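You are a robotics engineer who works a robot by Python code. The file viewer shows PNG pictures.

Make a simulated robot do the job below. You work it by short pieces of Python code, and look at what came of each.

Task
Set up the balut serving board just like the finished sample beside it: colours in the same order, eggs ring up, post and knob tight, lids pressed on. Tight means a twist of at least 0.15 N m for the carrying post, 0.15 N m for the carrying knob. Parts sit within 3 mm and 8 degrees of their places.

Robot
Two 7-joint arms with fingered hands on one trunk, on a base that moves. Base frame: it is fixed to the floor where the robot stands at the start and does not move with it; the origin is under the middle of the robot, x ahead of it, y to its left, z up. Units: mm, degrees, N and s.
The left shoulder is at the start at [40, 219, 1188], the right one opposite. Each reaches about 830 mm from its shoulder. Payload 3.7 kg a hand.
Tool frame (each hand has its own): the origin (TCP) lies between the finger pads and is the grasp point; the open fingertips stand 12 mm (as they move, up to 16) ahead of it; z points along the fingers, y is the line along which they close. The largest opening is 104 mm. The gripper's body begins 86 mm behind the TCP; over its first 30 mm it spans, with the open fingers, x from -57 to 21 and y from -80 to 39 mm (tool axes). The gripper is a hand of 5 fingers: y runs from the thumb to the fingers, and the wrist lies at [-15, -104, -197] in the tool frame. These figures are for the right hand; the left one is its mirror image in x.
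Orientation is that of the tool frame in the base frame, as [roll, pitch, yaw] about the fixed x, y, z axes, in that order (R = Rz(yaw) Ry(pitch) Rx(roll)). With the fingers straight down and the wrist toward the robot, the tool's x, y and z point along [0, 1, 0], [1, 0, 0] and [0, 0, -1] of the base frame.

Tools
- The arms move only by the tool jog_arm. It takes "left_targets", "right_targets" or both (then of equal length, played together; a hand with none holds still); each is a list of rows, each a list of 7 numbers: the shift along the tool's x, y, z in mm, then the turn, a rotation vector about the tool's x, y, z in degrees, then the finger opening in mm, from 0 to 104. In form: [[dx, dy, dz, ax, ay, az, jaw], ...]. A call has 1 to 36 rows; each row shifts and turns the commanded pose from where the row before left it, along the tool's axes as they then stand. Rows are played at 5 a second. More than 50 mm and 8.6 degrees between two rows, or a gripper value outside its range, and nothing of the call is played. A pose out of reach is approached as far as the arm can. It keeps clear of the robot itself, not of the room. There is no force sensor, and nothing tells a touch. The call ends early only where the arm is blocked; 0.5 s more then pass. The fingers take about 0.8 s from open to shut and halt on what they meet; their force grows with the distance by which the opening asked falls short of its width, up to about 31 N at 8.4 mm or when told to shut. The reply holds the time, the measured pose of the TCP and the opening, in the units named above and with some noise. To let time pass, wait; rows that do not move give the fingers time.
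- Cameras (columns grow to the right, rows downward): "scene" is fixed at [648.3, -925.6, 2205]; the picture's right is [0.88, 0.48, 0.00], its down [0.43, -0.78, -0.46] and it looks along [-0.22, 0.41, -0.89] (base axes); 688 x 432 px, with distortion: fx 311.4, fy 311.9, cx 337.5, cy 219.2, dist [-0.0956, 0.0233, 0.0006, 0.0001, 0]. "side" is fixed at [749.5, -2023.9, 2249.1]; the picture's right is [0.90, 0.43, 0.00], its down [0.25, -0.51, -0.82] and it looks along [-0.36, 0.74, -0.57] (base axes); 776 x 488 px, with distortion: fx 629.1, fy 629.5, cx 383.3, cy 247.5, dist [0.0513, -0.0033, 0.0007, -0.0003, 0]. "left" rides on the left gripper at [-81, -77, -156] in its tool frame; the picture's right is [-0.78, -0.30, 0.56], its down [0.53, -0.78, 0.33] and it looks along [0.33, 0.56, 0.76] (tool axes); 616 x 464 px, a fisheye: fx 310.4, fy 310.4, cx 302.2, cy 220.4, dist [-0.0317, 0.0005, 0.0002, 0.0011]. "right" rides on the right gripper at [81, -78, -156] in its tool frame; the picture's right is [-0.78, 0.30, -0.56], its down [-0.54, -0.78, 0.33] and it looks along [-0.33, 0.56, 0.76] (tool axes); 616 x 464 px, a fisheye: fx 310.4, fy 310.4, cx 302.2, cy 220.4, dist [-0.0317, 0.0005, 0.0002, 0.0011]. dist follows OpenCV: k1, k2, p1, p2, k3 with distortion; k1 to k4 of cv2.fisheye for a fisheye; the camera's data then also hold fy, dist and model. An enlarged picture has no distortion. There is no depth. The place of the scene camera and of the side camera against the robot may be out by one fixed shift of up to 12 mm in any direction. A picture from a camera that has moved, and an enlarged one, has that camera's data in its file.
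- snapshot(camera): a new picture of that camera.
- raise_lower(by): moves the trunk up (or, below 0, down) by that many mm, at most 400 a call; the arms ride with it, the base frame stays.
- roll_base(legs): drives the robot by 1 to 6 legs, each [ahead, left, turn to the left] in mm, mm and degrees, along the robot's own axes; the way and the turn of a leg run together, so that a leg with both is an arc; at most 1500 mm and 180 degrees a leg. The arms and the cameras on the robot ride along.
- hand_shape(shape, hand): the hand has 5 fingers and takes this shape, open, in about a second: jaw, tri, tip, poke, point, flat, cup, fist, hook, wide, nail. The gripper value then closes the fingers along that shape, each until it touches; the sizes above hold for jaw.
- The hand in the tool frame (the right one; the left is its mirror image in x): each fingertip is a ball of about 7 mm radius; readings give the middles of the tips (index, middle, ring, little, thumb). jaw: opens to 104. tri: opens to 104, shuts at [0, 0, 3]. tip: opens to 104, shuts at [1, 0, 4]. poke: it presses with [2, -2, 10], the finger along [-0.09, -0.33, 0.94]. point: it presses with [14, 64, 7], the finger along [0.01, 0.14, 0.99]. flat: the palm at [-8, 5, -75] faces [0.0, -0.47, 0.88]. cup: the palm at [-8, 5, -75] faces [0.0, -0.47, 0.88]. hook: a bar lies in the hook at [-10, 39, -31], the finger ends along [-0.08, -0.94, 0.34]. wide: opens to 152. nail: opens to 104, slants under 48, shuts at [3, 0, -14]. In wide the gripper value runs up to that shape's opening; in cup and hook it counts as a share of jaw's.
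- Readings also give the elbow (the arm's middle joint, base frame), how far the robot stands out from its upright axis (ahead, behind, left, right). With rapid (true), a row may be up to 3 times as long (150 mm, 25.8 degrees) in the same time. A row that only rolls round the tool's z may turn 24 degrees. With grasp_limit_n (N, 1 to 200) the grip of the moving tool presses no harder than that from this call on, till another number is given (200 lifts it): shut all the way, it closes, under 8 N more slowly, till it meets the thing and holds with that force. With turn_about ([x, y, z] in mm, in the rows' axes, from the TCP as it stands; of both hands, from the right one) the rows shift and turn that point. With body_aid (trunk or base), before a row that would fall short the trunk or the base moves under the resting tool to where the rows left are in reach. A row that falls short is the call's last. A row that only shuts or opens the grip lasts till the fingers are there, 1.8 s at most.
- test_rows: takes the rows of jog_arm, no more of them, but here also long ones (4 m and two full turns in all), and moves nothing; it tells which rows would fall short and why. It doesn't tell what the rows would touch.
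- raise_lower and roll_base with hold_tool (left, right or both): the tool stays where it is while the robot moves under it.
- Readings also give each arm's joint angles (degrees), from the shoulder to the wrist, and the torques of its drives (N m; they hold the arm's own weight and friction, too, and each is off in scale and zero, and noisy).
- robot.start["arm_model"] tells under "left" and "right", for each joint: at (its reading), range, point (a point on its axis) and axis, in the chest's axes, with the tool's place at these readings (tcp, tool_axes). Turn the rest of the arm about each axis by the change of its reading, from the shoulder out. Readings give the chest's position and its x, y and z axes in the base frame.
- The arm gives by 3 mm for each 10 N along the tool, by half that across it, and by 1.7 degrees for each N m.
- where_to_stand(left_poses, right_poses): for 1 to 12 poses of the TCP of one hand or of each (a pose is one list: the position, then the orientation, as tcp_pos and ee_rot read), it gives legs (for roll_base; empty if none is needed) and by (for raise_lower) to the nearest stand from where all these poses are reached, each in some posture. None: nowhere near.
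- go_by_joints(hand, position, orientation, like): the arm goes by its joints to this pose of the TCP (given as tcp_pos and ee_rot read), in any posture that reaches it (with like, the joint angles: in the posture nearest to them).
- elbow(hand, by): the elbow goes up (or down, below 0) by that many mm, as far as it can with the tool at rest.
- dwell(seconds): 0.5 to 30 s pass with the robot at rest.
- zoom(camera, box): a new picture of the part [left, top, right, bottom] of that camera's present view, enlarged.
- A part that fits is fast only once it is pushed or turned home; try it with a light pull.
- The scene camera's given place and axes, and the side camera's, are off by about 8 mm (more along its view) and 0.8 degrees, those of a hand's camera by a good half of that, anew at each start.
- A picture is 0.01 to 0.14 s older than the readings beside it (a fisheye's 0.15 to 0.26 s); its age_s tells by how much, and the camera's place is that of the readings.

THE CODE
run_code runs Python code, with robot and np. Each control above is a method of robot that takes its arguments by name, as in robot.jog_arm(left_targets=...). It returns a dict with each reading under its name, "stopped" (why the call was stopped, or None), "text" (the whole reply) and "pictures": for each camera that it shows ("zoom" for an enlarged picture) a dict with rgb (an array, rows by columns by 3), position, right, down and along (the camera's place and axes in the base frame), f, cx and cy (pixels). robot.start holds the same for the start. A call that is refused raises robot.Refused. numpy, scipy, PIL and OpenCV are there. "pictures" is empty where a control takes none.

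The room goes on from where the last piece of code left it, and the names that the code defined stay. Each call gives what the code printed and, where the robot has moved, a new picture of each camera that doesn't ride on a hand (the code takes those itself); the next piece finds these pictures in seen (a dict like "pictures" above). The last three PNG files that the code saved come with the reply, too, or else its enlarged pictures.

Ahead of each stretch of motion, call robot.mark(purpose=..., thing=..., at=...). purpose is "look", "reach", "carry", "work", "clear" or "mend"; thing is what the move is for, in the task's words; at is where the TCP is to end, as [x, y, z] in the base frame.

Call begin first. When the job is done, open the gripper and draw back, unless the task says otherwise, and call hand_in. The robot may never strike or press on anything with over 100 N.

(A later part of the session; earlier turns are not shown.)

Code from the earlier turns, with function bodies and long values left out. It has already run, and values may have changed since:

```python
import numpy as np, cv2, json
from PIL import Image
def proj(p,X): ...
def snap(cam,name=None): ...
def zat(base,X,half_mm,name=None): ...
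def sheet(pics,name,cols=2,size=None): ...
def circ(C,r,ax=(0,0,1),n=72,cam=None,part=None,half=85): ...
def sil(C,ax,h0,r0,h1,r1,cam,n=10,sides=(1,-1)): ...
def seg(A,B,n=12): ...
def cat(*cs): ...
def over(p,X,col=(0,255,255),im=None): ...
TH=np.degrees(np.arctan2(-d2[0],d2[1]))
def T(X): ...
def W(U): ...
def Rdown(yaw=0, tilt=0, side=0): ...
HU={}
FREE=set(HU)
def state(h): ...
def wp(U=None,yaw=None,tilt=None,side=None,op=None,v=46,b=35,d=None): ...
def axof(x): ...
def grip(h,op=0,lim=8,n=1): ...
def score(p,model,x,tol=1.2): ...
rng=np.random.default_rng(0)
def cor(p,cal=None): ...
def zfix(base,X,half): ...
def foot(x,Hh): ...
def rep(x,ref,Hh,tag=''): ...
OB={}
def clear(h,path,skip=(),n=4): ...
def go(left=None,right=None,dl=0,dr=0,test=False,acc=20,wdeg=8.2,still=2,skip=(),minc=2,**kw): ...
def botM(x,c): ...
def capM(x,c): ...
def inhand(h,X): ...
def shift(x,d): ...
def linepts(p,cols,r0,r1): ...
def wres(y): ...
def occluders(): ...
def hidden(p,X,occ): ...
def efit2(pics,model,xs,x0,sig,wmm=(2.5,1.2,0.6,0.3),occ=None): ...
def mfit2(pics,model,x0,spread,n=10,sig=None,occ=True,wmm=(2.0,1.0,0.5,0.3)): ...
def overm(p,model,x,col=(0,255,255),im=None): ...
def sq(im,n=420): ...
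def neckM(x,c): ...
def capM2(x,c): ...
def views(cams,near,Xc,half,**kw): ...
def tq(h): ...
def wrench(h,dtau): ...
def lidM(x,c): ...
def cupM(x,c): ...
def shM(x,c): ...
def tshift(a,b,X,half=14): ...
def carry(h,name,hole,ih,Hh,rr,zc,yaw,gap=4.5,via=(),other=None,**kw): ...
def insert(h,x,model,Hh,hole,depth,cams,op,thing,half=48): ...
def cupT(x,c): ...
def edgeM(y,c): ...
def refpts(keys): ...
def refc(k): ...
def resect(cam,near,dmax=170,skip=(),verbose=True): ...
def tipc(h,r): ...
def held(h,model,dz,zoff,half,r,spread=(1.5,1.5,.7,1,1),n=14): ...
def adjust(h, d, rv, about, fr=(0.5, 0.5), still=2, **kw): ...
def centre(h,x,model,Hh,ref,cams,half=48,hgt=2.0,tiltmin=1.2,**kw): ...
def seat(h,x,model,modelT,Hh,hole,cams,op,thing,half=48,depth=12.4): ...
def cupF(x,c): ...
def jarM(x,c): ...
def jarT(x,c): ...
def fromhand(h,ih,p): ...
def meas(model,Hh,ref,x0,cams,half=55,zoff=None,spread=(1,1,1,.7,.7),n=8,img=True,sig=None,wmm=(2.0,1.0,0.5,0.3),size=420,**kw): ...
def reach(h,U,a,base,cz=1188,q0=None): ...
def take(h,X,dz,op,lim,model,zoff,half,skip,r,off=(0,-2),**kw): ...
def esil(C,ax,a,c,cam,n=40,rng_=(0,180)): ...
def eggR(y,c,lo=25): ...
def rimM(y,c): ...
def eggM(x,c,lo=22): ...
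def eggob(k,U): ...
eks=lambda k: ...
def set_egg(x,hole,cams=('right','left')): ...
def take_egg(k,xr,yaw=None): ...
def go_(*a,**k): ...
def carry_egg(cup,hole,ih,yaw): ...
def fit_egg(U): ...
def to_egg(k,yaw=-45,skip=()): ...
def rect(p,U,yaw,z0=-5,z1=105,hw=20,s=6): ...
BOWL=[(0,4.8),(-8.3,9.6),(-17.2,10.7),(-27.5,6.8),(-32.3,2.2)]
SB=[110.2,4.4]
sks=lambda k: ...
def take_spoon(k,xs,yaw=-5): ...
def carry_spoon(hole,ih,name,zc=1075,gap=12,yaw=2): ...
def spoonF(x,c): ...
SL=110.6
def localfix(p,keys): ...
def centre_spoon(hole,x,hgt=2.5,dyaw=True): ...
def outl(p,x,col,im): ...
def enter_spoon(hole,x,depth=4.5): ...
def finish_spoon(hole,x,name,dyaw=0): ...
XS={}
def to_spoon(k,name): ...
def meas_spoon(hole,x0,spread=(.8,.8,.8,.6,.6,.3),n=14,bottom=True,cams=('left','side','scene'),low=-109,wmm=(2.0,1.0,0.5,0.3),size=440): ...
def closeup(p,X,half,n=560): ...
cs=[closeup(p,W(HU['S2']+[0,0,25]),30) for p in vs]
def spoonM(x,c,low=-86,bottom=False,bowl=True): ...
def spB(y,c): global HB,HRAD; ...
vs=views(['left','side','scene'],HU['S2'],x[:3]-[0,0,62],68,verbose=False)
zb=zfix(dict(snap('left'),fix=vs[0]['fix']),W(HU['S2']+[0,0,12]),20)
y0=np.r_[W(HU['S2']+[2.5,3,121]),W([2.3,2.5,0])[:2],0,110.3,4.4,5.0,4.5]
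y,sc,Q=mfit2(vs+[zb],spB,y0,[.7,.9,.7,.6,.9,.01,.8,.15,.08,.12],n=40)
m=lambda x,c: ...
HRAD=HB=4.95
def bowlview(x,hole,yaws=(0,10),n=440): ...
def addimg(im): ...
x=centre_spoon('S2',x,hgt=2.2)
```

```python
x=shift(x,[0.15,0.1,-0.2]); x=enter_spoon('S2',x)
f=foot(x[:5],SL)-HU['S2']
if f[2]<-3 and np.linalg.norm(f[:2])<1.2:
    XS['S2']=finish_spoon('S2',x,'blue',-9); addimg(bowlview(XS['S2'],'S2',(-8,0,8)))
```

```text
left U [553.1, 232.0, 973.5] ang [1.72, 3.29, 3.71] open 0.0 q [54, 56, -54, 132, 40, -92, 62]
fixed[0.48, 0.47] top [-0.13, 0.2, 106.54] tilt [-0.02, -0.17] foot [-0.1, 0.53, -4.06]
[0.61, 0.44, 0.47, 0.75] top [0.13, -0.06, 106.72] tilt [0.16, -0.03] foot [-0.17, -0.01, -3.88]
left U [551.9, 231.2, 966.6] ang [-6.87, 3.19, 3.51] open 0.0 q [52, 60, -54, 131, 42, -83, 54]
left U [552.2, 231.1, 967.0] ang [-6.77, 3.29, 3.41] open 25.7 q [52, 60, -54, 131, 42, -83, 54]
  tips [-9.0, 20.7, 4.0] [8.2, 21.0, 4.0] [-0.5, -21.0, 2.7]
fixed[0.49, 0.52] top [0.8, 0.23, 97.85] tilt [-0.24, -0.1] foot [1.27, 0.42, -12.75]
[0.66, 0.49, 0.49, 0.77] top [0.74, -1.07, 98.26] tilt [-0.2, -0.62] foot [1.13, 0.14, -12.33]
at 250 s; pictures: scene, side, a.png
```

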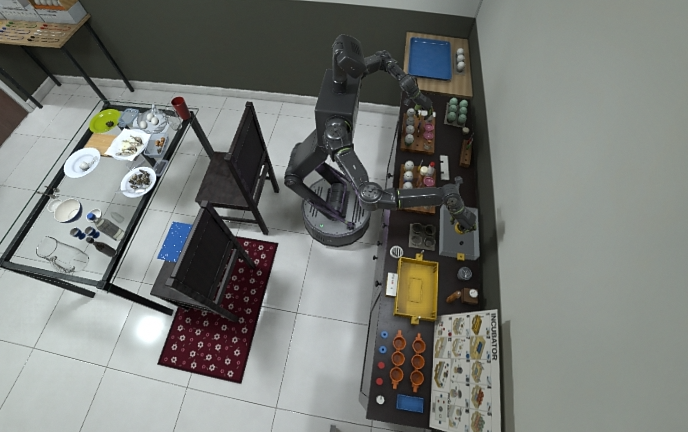

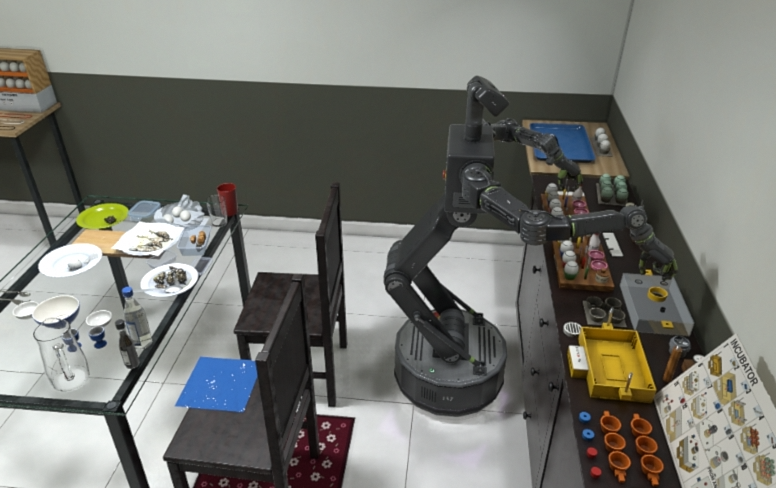

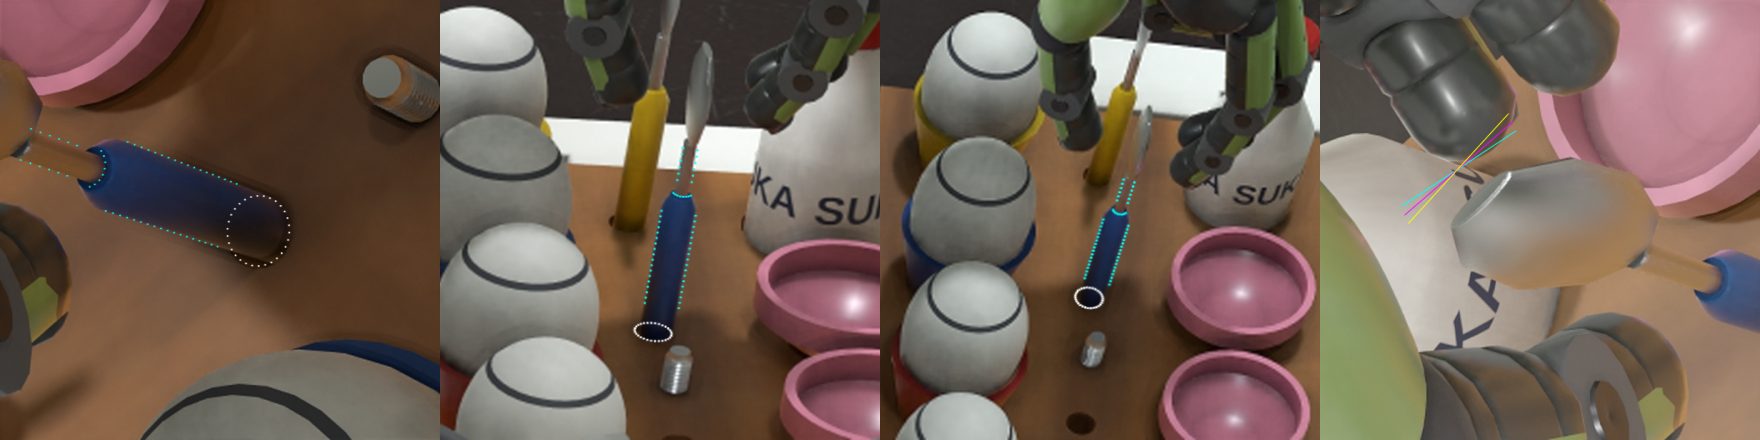

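```python
def take_spoon(k,xs,yaw=-5):
    U=T(xs[:3]); U=U+np.array([0.4,0.4,-1])*np.clip(U[2]-970.5,-2,2)*0.5; o=Rdown(yaw)@np.array([0.0,-1.5,0])
    go(left=[wp(U-o+[0,0,-11.0],yaw,0,0,op=22,v=16)],still=0,skip=sks(k)); grip('left',0,7,n=2)
    b=snap('left'); s=state('left'); X0=W(s[:3]+o+[0,0,11.5]); z=zat(b,X0-[0,0,45],52)
    x,sc,Q=mfit2([z],spoonM,np.r_[X0,0,0,yaw],[1.2,1.2,.8,1,1,1.5],n=16); ih=inhand('left',x[:3]); print('in hand',ih,T([x[3],x[4],0]),x[5],sc)
    for j in sks(k): OB.pop(j)
    return x,ih
xs=to_spoon('r','red'); x,ih=take_spoon('r',xs)
x0=carry_spoon('S3',ih,'red',zc=1060,yaw=-1); x0[5]=0
x=meas_spoon('S3',x0,spread=(1.3,1.3,1.3,1.5,1.5,.3),n=24); addimg(bowlview(x,'S3',(-10,0,10)))
```

```text
left clearance [('wall', 5), ('sp_S2b', 8), ('sp_S2', 9), ('sp_S2a', 9)]
left U [832.2, 162.4, 994.5] ang [-6.27, 0.1, 0.4] open 28.4 q [78, 14, -56, 45, 47, -67, 19]
  off by [-0.4, -1.3, 1.3, -0.3, 0.1, 0.4]
[833.5 164.  970.9] [-0.   0.2 -4.6] 0.79
left clearance [('wall', 5), ('sp_ga', 23), ('sp_g', 27), ('sp_gb', 33)]
left U [835.1, 165.9, 959.2] ang [-5.27, 0.1, -0.1] open 23.5 q [75, 13, -56, 43, 46, -63, 19]
  off by [-0.0, 2.0, -0.5, -0.3, 0.1, -0.1]
left U [834.5, 165.6, 958.9] ang [-5.17, 0.1, -0.1] open 0.0 q [75, 13, -56, 43, 46, -63, 20]
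  tips [-9.2, 5.5, 4.3] [8.7, 5.5, 4.1] [-0.1, -9.0, 3.0]
in hand [  0.3  -0.5 -11.8] [1.1 2.4 0. ] -6.717165767785253 0.81
left U [554.7, 168.5, 988.8] ang [-0.77, -0.5, 0.0] open 0.2 q [60, 45, -56, 128, 45, -98, 64]
  off by [1.6, -0.4, -1.0, 0.2, -0.5, 0.0]
  left fix [1.93, -0.22, -1.52, -0.09, -0.04, -0.03] [0.03, 0.04, 0.24] ['S3', 'S4', 'f0', 'f1', 'f2', 'f3', 'k0', 'k1', 'r0', 'r1', 'r2']
fixed[0.63, 0.63] top [0.96, 1.97, 122.64] tilt [3.27, 2.19] foot [-5.34, -2.24, 12.3]
[0.75, 0.64, 0.51, 0.83] top [1.24, 1.71, 123.1] tilt [3.71, 2.92] foot [-5.9, -3.93, 12.88]
  left fix [1.92, -0.22, -1.52, -0.1, -0.04, -0.03] [0.03, 0.04, 0.22] ['S3', 'S4', 'f0', 'f1', 'f2', 'f3', 'k0', 'k1', 'r0', 'r1', 'r2']
at 260 s; pictures: scene, side, a.png
```

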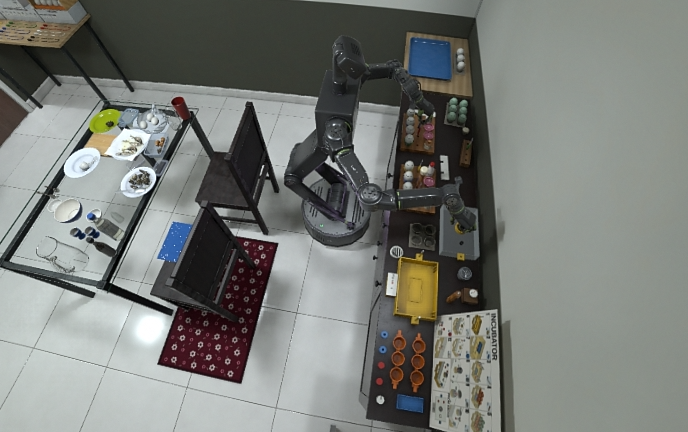

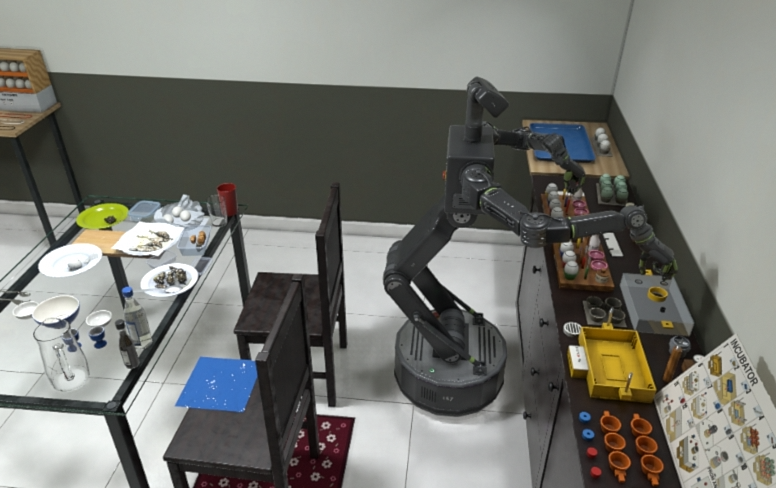

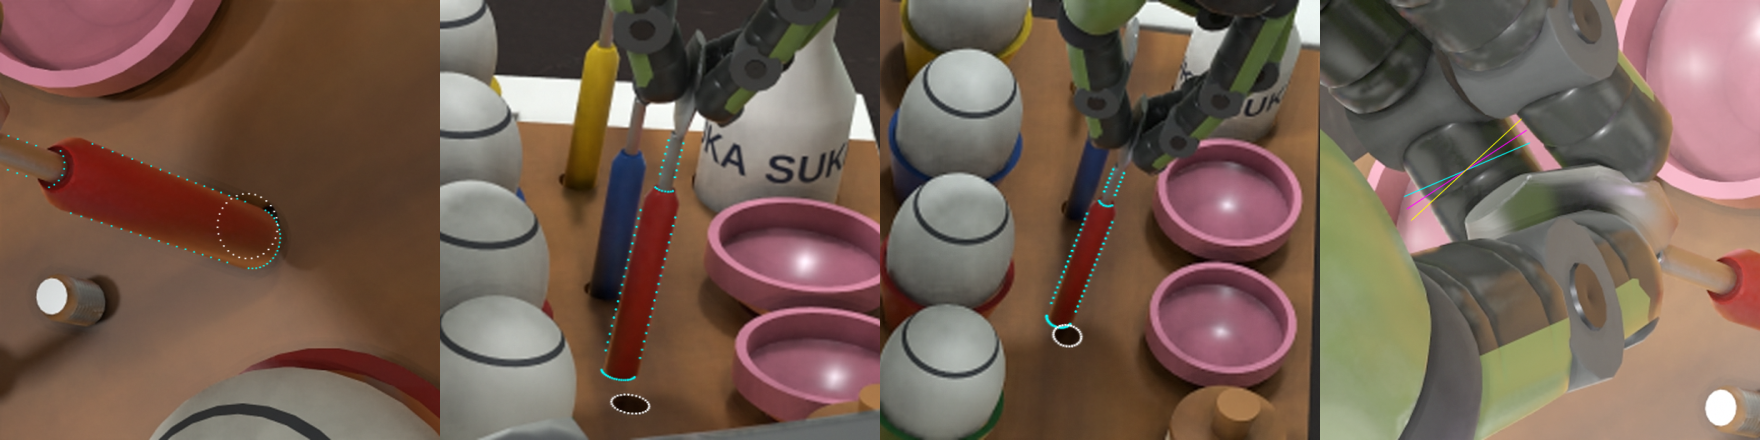

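```python
def seat_spoon(hole,x,name,dyaw):
    x[5]=0; x=centre_spoon(hole,x,hgt=2.0); f=foot(x[:5],SL)-HU[hole]
    if np.linalg.norm(f[:2])>1.3: x=centre_spoon(hole,x,hgt=1.8); f=foot(x[:5],SL)-HU[hole]
    assert np.linalg.norm(f[:2])<1.3
    x=enter_spoon(hole,x); f=foot(x[:5],SL)-HU[hole]
    if f[2]<-3 and np.linalg.norm(f[:2])<1.2:
        XS[hole]=finish_spoon(hole,x,name,dyaw); addimg(bowlview(XS[hole],hole,(-8,0,8))); return XS[hole]
    print('NOT IN'); return x
x=seat_spoon('S3',x,'red',0)
```

```text
left U [553.4, 165.1, 977.4] ang [-0.75, 3.6, 2.81] open 0.2 q [59, 44, -59, 131, 37, -99, 66]
  left fix [1.21, -0.27, 1.7, 0.07, -0.14, -0.17] [0.03, 0.04, 0.23] ['S3', 'S4', 'f0', 'f1', 'f2', 'f3', 'k0', 'k1', 'r0', 'r1', 'r2']
fixed[0.6, 0.58] top [-0.14, -0.47, 112.89] tilt [0.01, 1.21] foot [-0.16, -2.82, 2.31]
[0.65, 0.55, 0.54, 0.88] top [-0.42, -1.69, 111.43] tilt [-0.38, -0.15] foot [0.31, -1.39, 0.84]
left U [552.9, 167.3, 980.1] ang [-0.86, 3.8, 2.81] open 0.2 q [59, 45, -59, 131, 38, -99, 66]
  left fix [-0.78, -0.36, -1.04, -0.03, 0.01, 0.02] [0.03, 0.04, 0.23] ['S3', 'S4', 'f0', 'f1', 'f2', 'f3', 'k0', 'k1', 'r0', 'r1', 'r2']
fixed[0.57, 0.63] top [-0.65, -0.57, 113.21] tilt [-0.09, 1.37] foot [-0.47, -3.22, 2.64]
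[0.56, 0.5, 0.46, 0.75] top [-0.45, -0.59, 113.95] tilt [-0.07, 0.42] foot [-0.32, -1.4, 3.35]
Traceback (most recent call last):
  File "code114", line 10, in <module>
    x=seat_spoon('S3',x,'red',0)
  File "code114", line 5, in seat_spoon
    assert np.linalg.norm(f[:2])<1.3
           ^^^^^^^^^^^^^^^^^^^^^^^^^
AssertionError
at 262 s; pictures: scene, side, a.png
```

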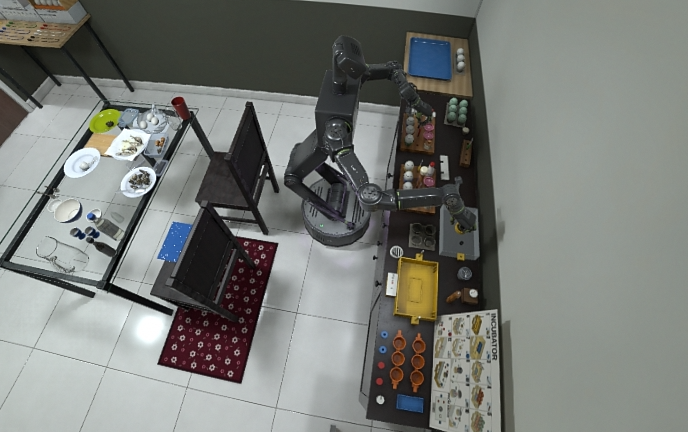

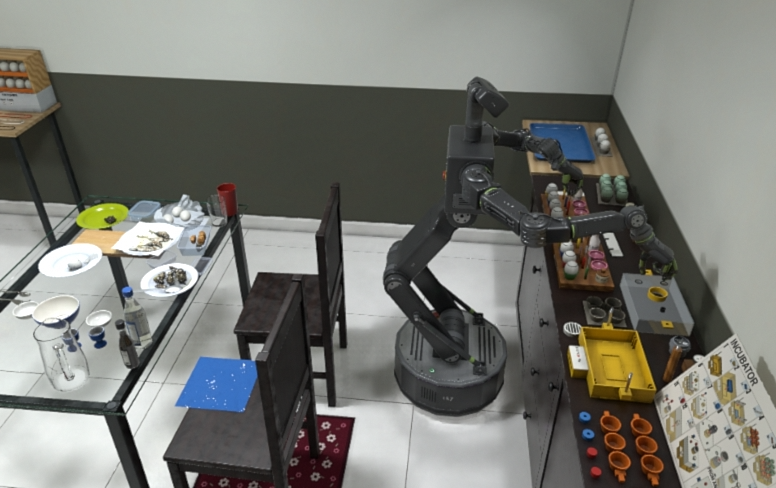

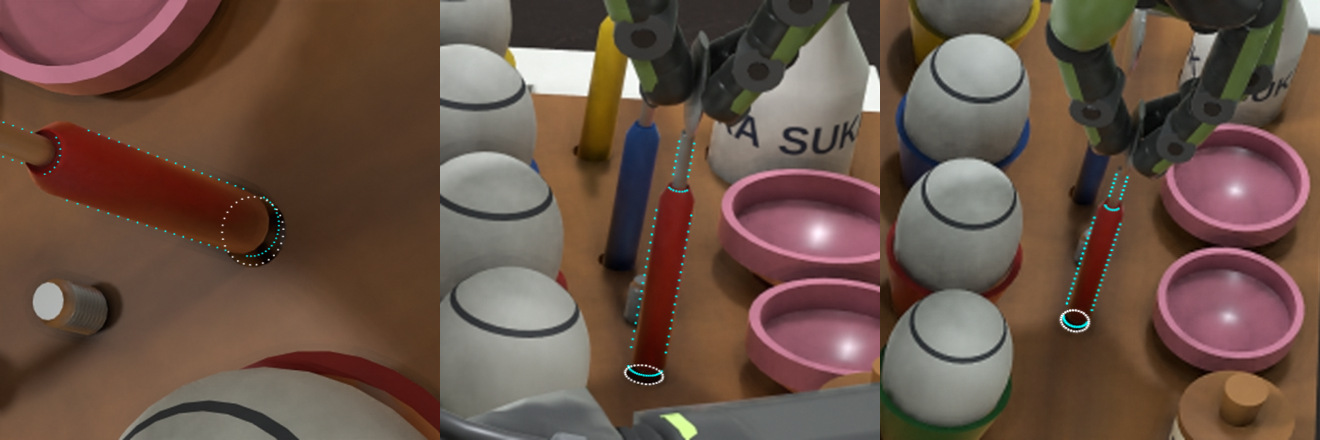

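```python
def meas_spoon(hole,x0,spread=(.8,.8,.8,.6,.6,.3),n=22,bottom=True,cams=('left','side','scene'),low=-109,size=440):
    ref=HU[hole]; vs=views(cams,ref,np.array(x0[:3])-[0,0,62],68,verbose=False); near=[k for k in FREE if k[0]=='S' and np.linalg.norm(HU[k]-ref)<70]
    fx=[localfix(p,near) for p in vs if p['cam'] in('side','scene')] if near else None
    zb=zfix(dict(snap('left'),fix=vs[0]['fix']),W(ref+[0,0,12]),20)
    m=lambda x,c:spoonM(x,c,low=low,bottom=bottom,bowl=False); sp=np.array(spread); occ=occluders(); res=[]; x0=np.array(x0,float)
    def arcs(x):
        C=x[:3]; ax=axof(x); ax=ax/np.linalg.norm(ax)
        a=score(zb,lambda y,c:circ(C-SB[0]*ax,SB[1],ax,n=48,cam=c,part='near',half=70),x) if bottom else 1
        return a,score(vs[0],lambda y,c:circ(C-49.7*ax,2.9,ax,n=24,cam=c,part='near',half=60),x)
    for i in range(n):
        s=x0.copy() if i<n*0.65 else max(res,key=lambda r:r[0])[1].copy(); k=0 if i==0 else 1 if i<n*0.65 else 0.4
        dt,df=rng.normal(size=3)*sp[:3]*k,rng.normal(size=2)*sp[3:5]*1.9*k; s[:3]+=dt; s[3:5]+=np.degrees((dt[:2]-df)/SL)
        o=efit2(vs+[zb],m,s,x0,sp*3,(1.5,.8,.5,.3),occ); a=arcs(o[0]); res.append((np.prod(np.array(o[2])+0.1)*(a[0]+0.25)*(a[1]+0.5),o[0],o[2],a))
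    res.sort(key=lambda r:-r[0]); x=res[0][1]; rep(x[:5],ref,SL,str(res[0][2])+str(np.round(res[0][3],2)))
    sheet([sq(over(p,circ(W(ref),5.4,n=30)[0],(255,255,255),overm(p,m,x)),size) for p in [zb]+vs[1:]],'a.png',cols=3); return x
x=meas_spoon('S3',np.r_[W(HU['S3']+[0,0,113]),0,0,0],size=520)
```

```text
left fix [-0.77, -0.37, -1.25, -0.06, -0.05, 0.02] [0.03, 0.04, 0.23] ['S3', 'S4', 'f0', 'f1', 'f2', 'f3', 'k0', 'k1', 'r0', 'r1', 'r2']
[0.74, 0.47, 0.48, 0.85][0.9 1. ] top [-1.59, -2.5, 114.95] tilt [-1.12, -1.14] foot [0.57, -0.3, 4.39]
at 262 s; pictures: a.png
```

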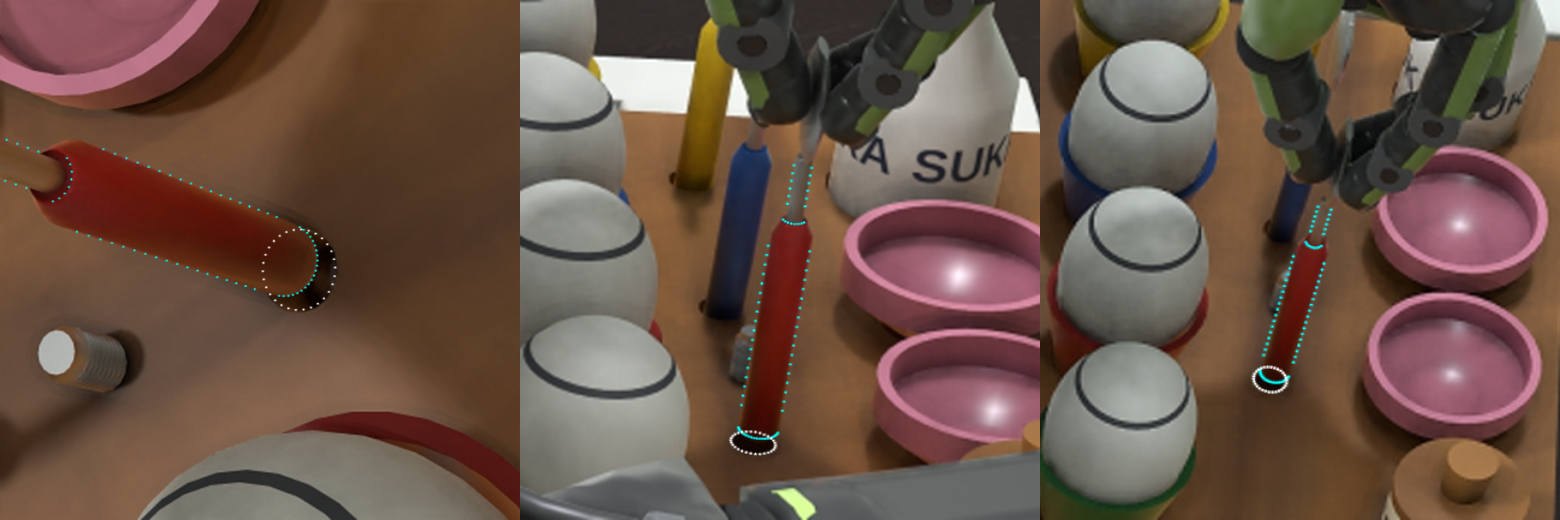

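```python
x=shift(x,[0.1,0.1,-0.3]); x=enter_spoon('S3',x); f=foot(x[:5],SL)-HU['S3']
if f[2]<-3 and np.linalg.norm(f[:2])<1.3:
    XS['S3']=finish_spoon('S3',x,'red',0); addimg(bowlview(XS['S3'],'S3',(-8,0,8)))
```

```text
left U [552.3, 167.7, 971.2] ang [-0.86, 3.8, 2.81] open 0.2 q [58, 45, -60, 131, 36, -98, 66]
[0.67, 0.54, 0.46, 0.87][1.  0.9] top [-3.16, -2.28, 104.95] tilt [-2.08, -1.86] foot [0.86, 1.31, -5.52]
at 263 s; pictures: scene, side, a.png
```

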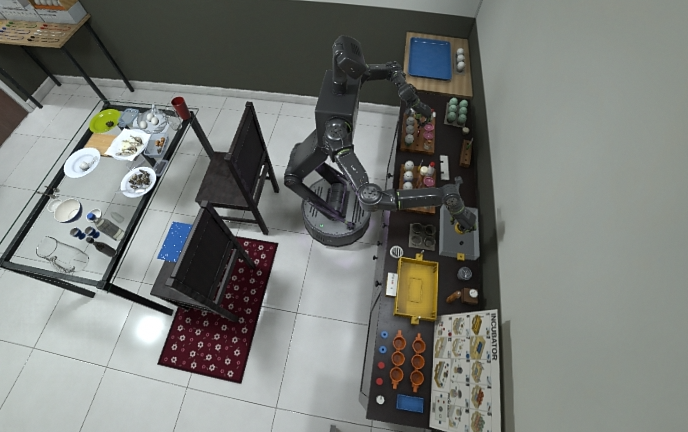

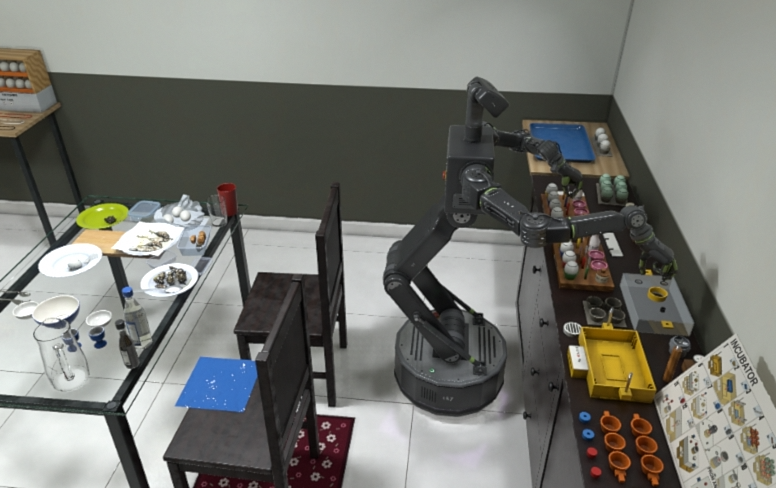

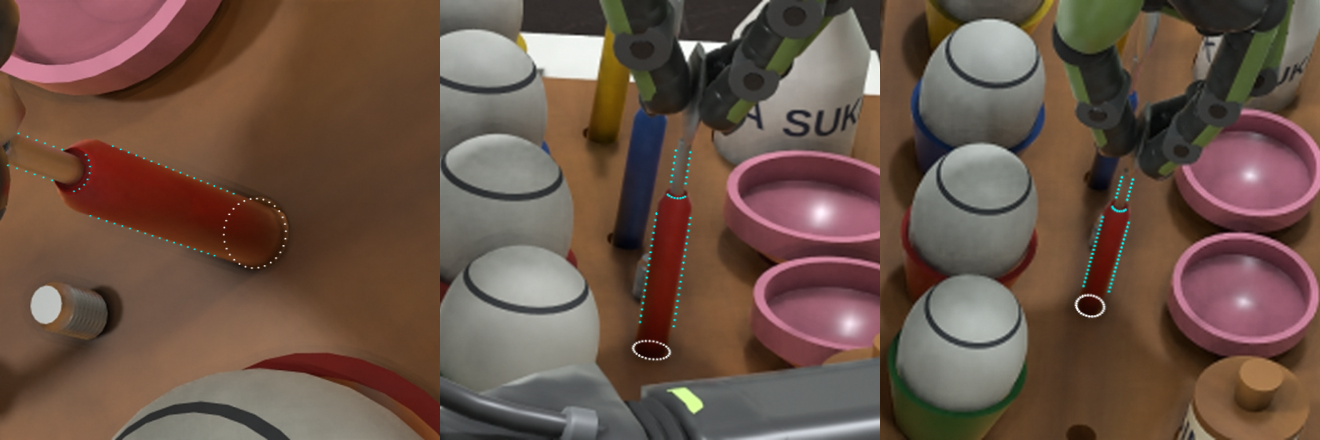

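```python
x=shift(x,[0.9,1.0,0.3]); XS['S3']=finish_spoon('S3',x,'red',0); addimg(bowlview(XS['S3'],'S3',(-8,0,8))); Image.open('a.png').save('b.png')
xs=to_spoon('g','green'); x,ih=take_spoon('g',xs)
x0=carry_spoon('S4',ih,'green',zc=1055,yaw=-1); x0[5]=0
x0[3:5]=W([2.5,2,0])[:2]
x=meas_spoon('S4',x0,spread=(1.3,1.3,1.3,1.5,1.5,.3),n=36); addimg(bowlview(x,'S4',(-10,0,10)))
```

```text
left U [554.4, 167.6, 962.9] ang [-0.86, 3.8, 2.81] open 0.2 q [59, 46, -61, 130, 36, -96, 67]
left U [553.5, 169.0, 963.6] ang [-0.86, 3.8, 2.81] open 25.9 q [59, 46, -62, 130, 36, -96, 67]
  tips [-8.9, 19.6, 4.2] [9.0, 19.6, 4.1] [-0.2, -20.9, 2.5]
  left fix [0.44, -0.06, -0.24, 0.08, 0.07, -0.07] [0.03, 0.04, 0.2] ['S3', 'S4', 'f0', 'f1', 'f2', 'f3', 'k0', 'k1', 'k2', 'r0', 'r1', 'r2']
[0.65, 0.61, 0.46, 0.85][1.  0.9] top [0.51, 0.67, 97.39] tilt [0.3, 0.49] foot [-0.06, -0.28, -13.21]
  left fix [0.44, -0.06, -0.43, 0.0, 0.0, -0.07] [0.03, 0.03, 0.28] ['S4', 'f0', 'f1', 'f2', 'f3', 'k0', 'k1', 'k2', 'r0', 'r1', 'r2']
left clearance [('sp_S3', 7), ('sp_S3b', 8), ('sp_S3a', 9), ('wall', 10)]
left U [828.4, 122.8, 993.5] ang [-6.07, -0.3, 0.2] open 29.0 q [79, 10, -57, 45, 46, -68, 23]
  off by [1.2, -0.7, -0.2, -0.1, -0.3, 0.2]
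[829.5 123.  969. ] [-0.4 -0.4 -3.4] 0.8
left U [830.7, 121.3, 957.9] ang [-5.17, -0.2, 0.0] open 22.4 q [76, 9, -58, 43, 44, -65, 24]
  off by [-0.1, -1.3, -0.9, -0.2, -0.2, 0.0]
left U [830.8, 121.5, 957.6] ang [-5.17, -0.2, 0.1] open 3.2 q [76, 9, -58, 43, 44, -65, 24]
  tips [-8.1, 6.9, 2.4] [8.1, 5.3, 3.1] [-0.7, -9.1, 2.0]
in hand [  2.2  -3.5 -10.8] [-1.  -1.5  0. ] -0.7487431447715805 0.86
left U [554.7, 101.4, 989.8] ang [-0.77, 0.3, -0.4] open 1.2 q [70, 35, -68, 125, 44, -101, 75]
  off by [-1.3, 0.2, -1.0, 0.2, 0.3, -0.4]
  left fix [0.5, -1.51, -1.32, -0.03, -0.1, -0.05] [0.04, 0.05, 0.22] ['S4', 'f0', 'f1', 'f2', 'k0', 'r0', 'r1', 'r2']
[0.79, 0.44, 0.56, 0.84][0.9 1. ] top [0.02, -0.12, 124.72] tilt [1.9, 0.57] foot [-3.64, -1.22, 14.18]
  left fix [0.51, -1.52, -1.24, -0.06, -0.05, -0.05] [0.04, 0.05, 0.22] ['S4', 'f0', 'f1', 'f2', 'k0', 'r0', 'r1', 'r2']
at 276 s; pictures: scene, side, b.png, a.png
```

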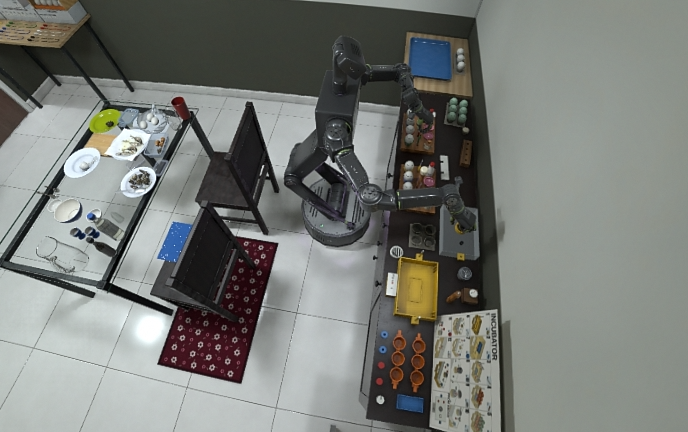

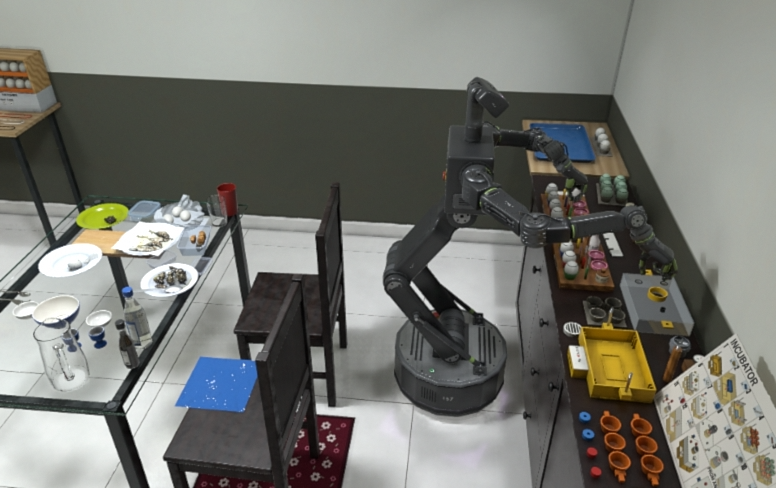

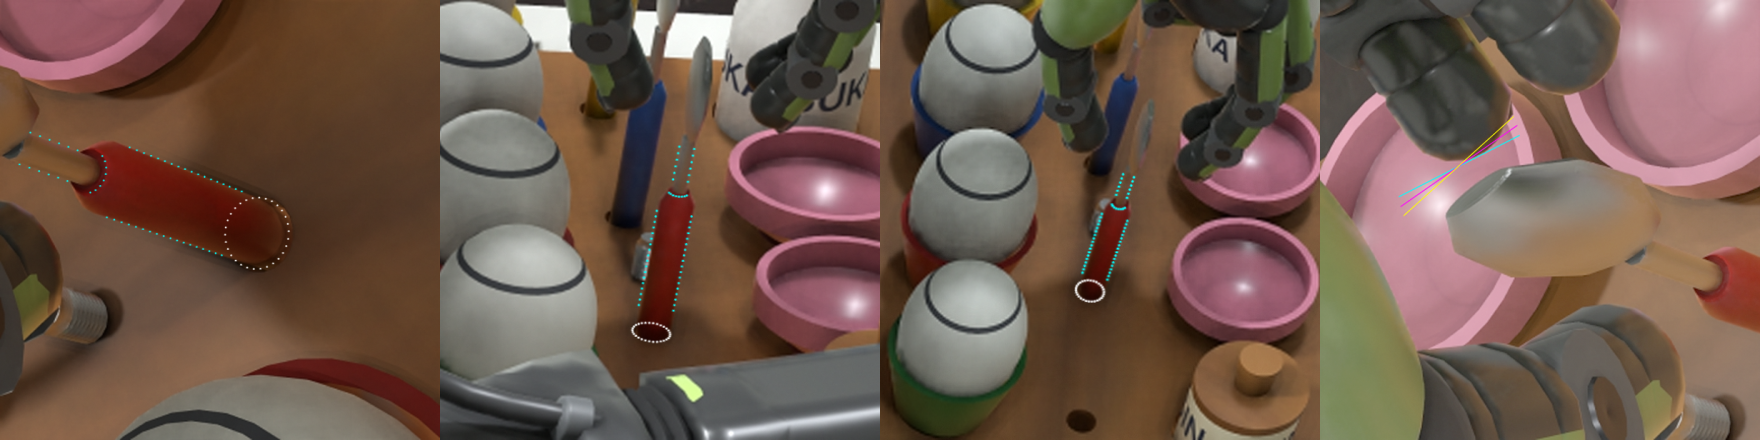

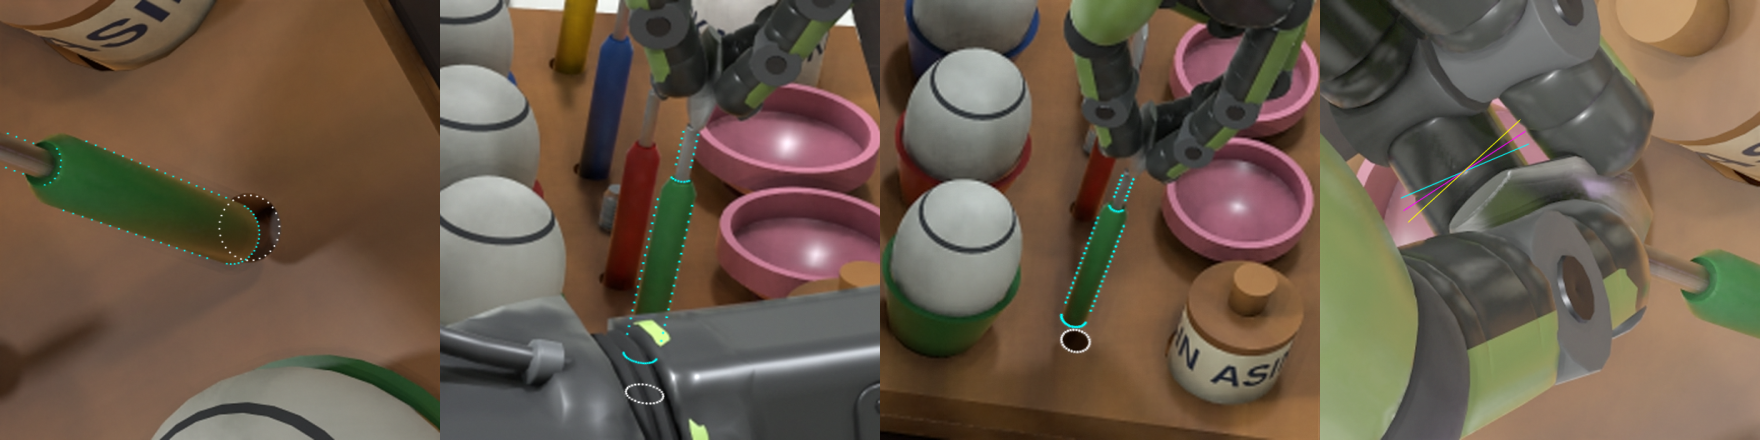

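```python
import inspect
print(x); print(state('left'), state('right'))
```

```text
[ 489.5  276.6 1003.7    1.6    1.2    0. ]
[554.7 101.4 989.8  -0.8   0.3  -0.4   0. ] [ 725.4 -447.5 1036.4  -14.4   -0.3    0.1   46. ]
at 276 s; pictures: none, as the robot has not moved
```

```python
robot.mark(purpose='carry',thing='green spoon',at=W(HU['S4']+[0,0,92]).tolist())
x[5]=0; x=centre_spoon('S4',x,hgt=2.0); print(state('left'))
```

```text
left U [555.9, 101.7, 978.1] ang [-0.88, 2.2, 0.3] open 1.2 q [68, 35, -70, 126, 40, -100, 76]
  left fix [1.51, -1.39, -0.86, -0.03, -0.12, -0.03] [0.04, 0.05, 0.2] ['S4', 'f0', 'f1', 'f2', 'k0', 'r0', 'r1', 'r2']
[0.73, 0.4, 0.41, 0.89][0.8 0.9] top [1.34, 1.37, 111.6] tilt [0.27, 0.45] foot [0.83, 0.5, 1.0]
[555.9 101.7 978.1  -0.9   2.2   0.3   0. ]
at 277 s; pictures: scene, side, a.png
```

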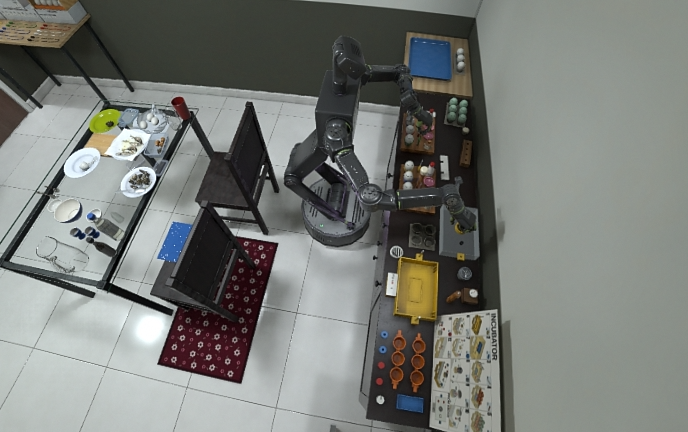

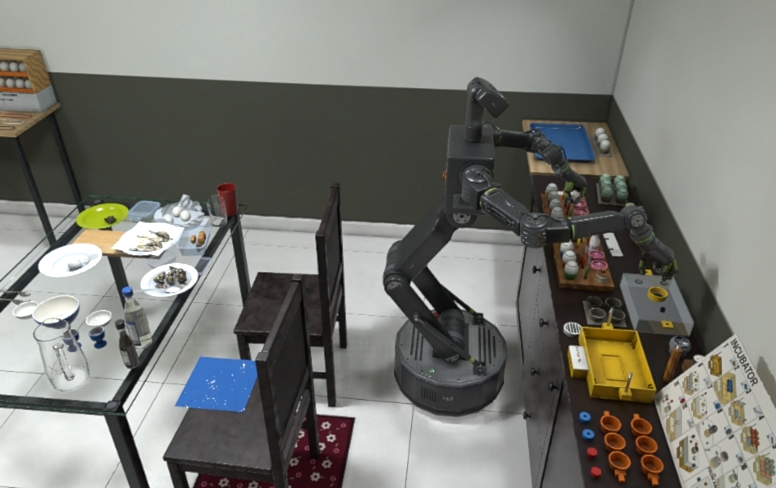

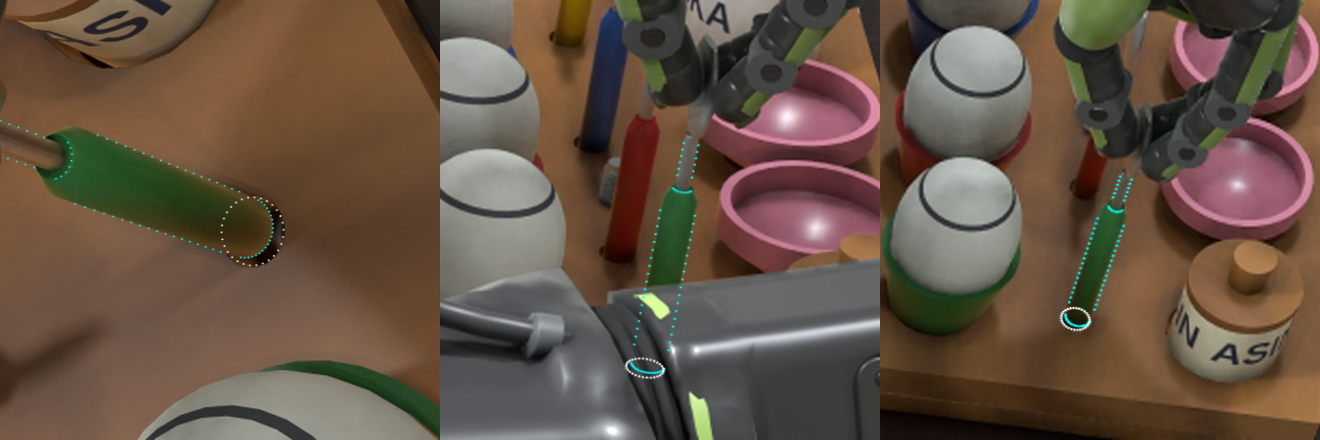

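```python
x=enter_spoon('S4',x); print(state('left'))
```

```text
left U [555.4, 101.9, 974.5] ang [-0.78, 2.0, 0.2] open 1.2 q [68, 35, -70, 126, 39, -99, 76]
  left fix [-0.05, 0.59, 0.44, 0.02, -0.01, -0.02] [0.04, 0.05, 0.2] ['S4', 'f0', 'f1', 'f2', 'k0', 'r0', 'r1', 'r2']
[0.79, 0.43, 0.48, 0.9][1. 1.] top [0.81, 0.69, 105.24] tilt [-0.08, 0.09] foot [0.96, 0.51, -5.36]
[555.4 101.9 974.5  -0.8   2.    0.2   0. ]
at 278 s; pictures: scene, side, a.png
```

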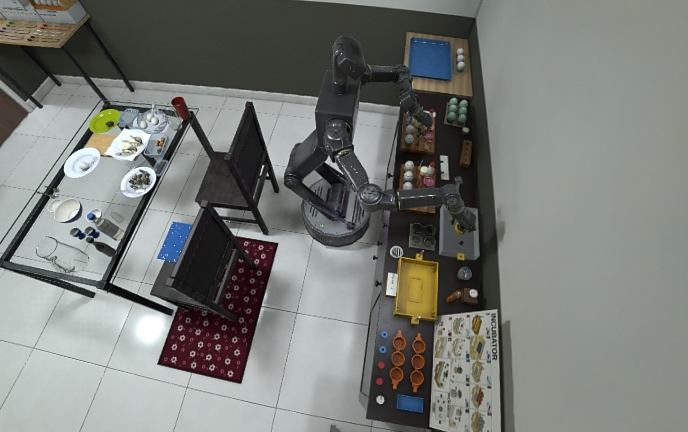

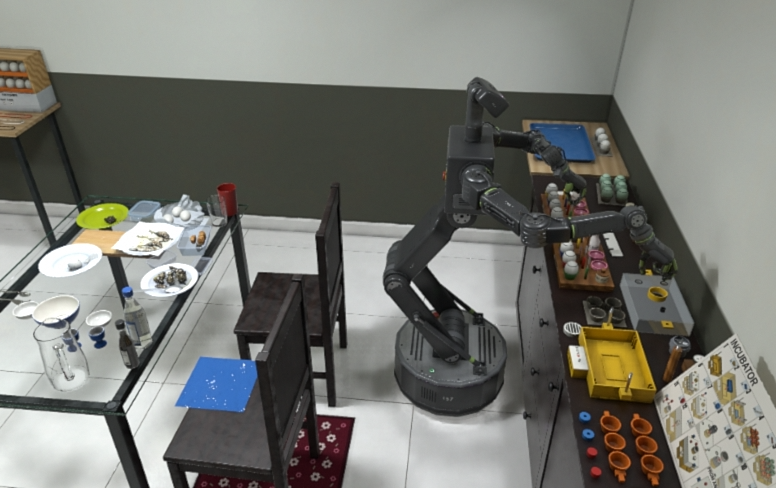

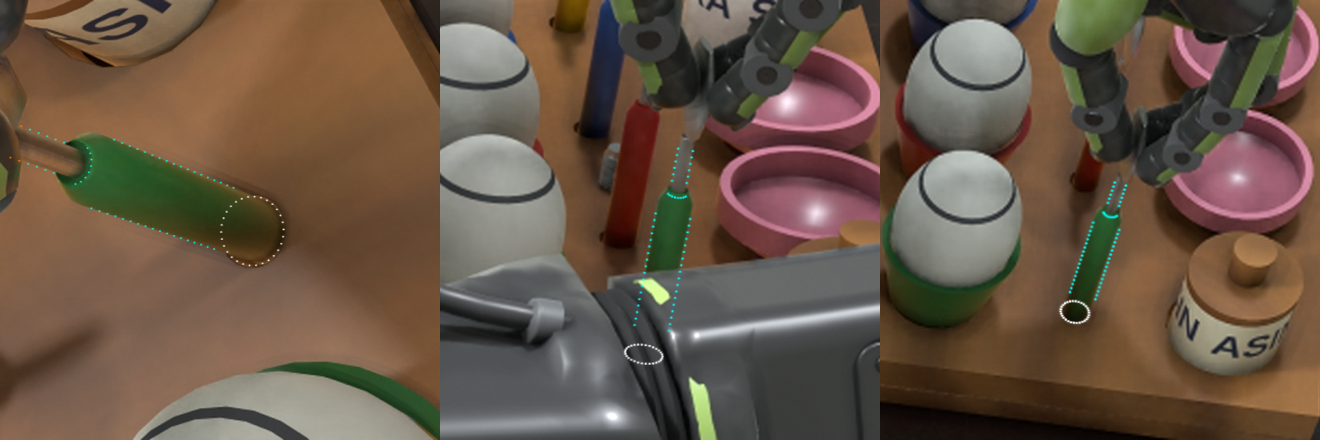

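```python
XS['S4']=finish_spoon('S4',x,'green',-12); addimg(bowlview(XS['S4'],'S4',(-8,0,8))); print(state('left'))
```

```text
left U [555.0, 99.4, 968.2] ang [-12.78, 1.9, 0.4] open 1.2 q [68, 40, -71, 126, 42, -88, 66]
left U [554.8, 99.2, 968.2] ang [-12.68, 2.1, 0.3] open 26.8 q [68, 40, -71, 126, 42, -88, 66]
  tips [-9.3, 20.2, 4.2] [8.7, 20.2, 3.4] [-0.7, -20.7, 2.5]
  left fix [-1.38, -1.18, 1.11, -0.01, 0.13, -0.0] [0.04, 0.05, 0.24] ['S4', 'f0', 'f1', 'f2', 'k0', 'k1', 'r0', 'r1', 'r2']
[0.66, 0.43, 0.46, 0.71][1.  0.9] top [-1.66, -0.9, 98.54] tilt [-0.92, 0.1] foot [0.12, -1.09, -12.05]
  left fix [-1.38, -1.14, 0.82, 0.0, -0.0, -0.01] [0.03, 0.06, 0.41] ['f0', 'f1', 'f2', 'k0', 'k1', 'r0', 'r1', 'r2']
[554.8  99.2 968.2 -12.7   2.1   0.3  26. ]
at 281 s; pictures: scene, side, a.png
```

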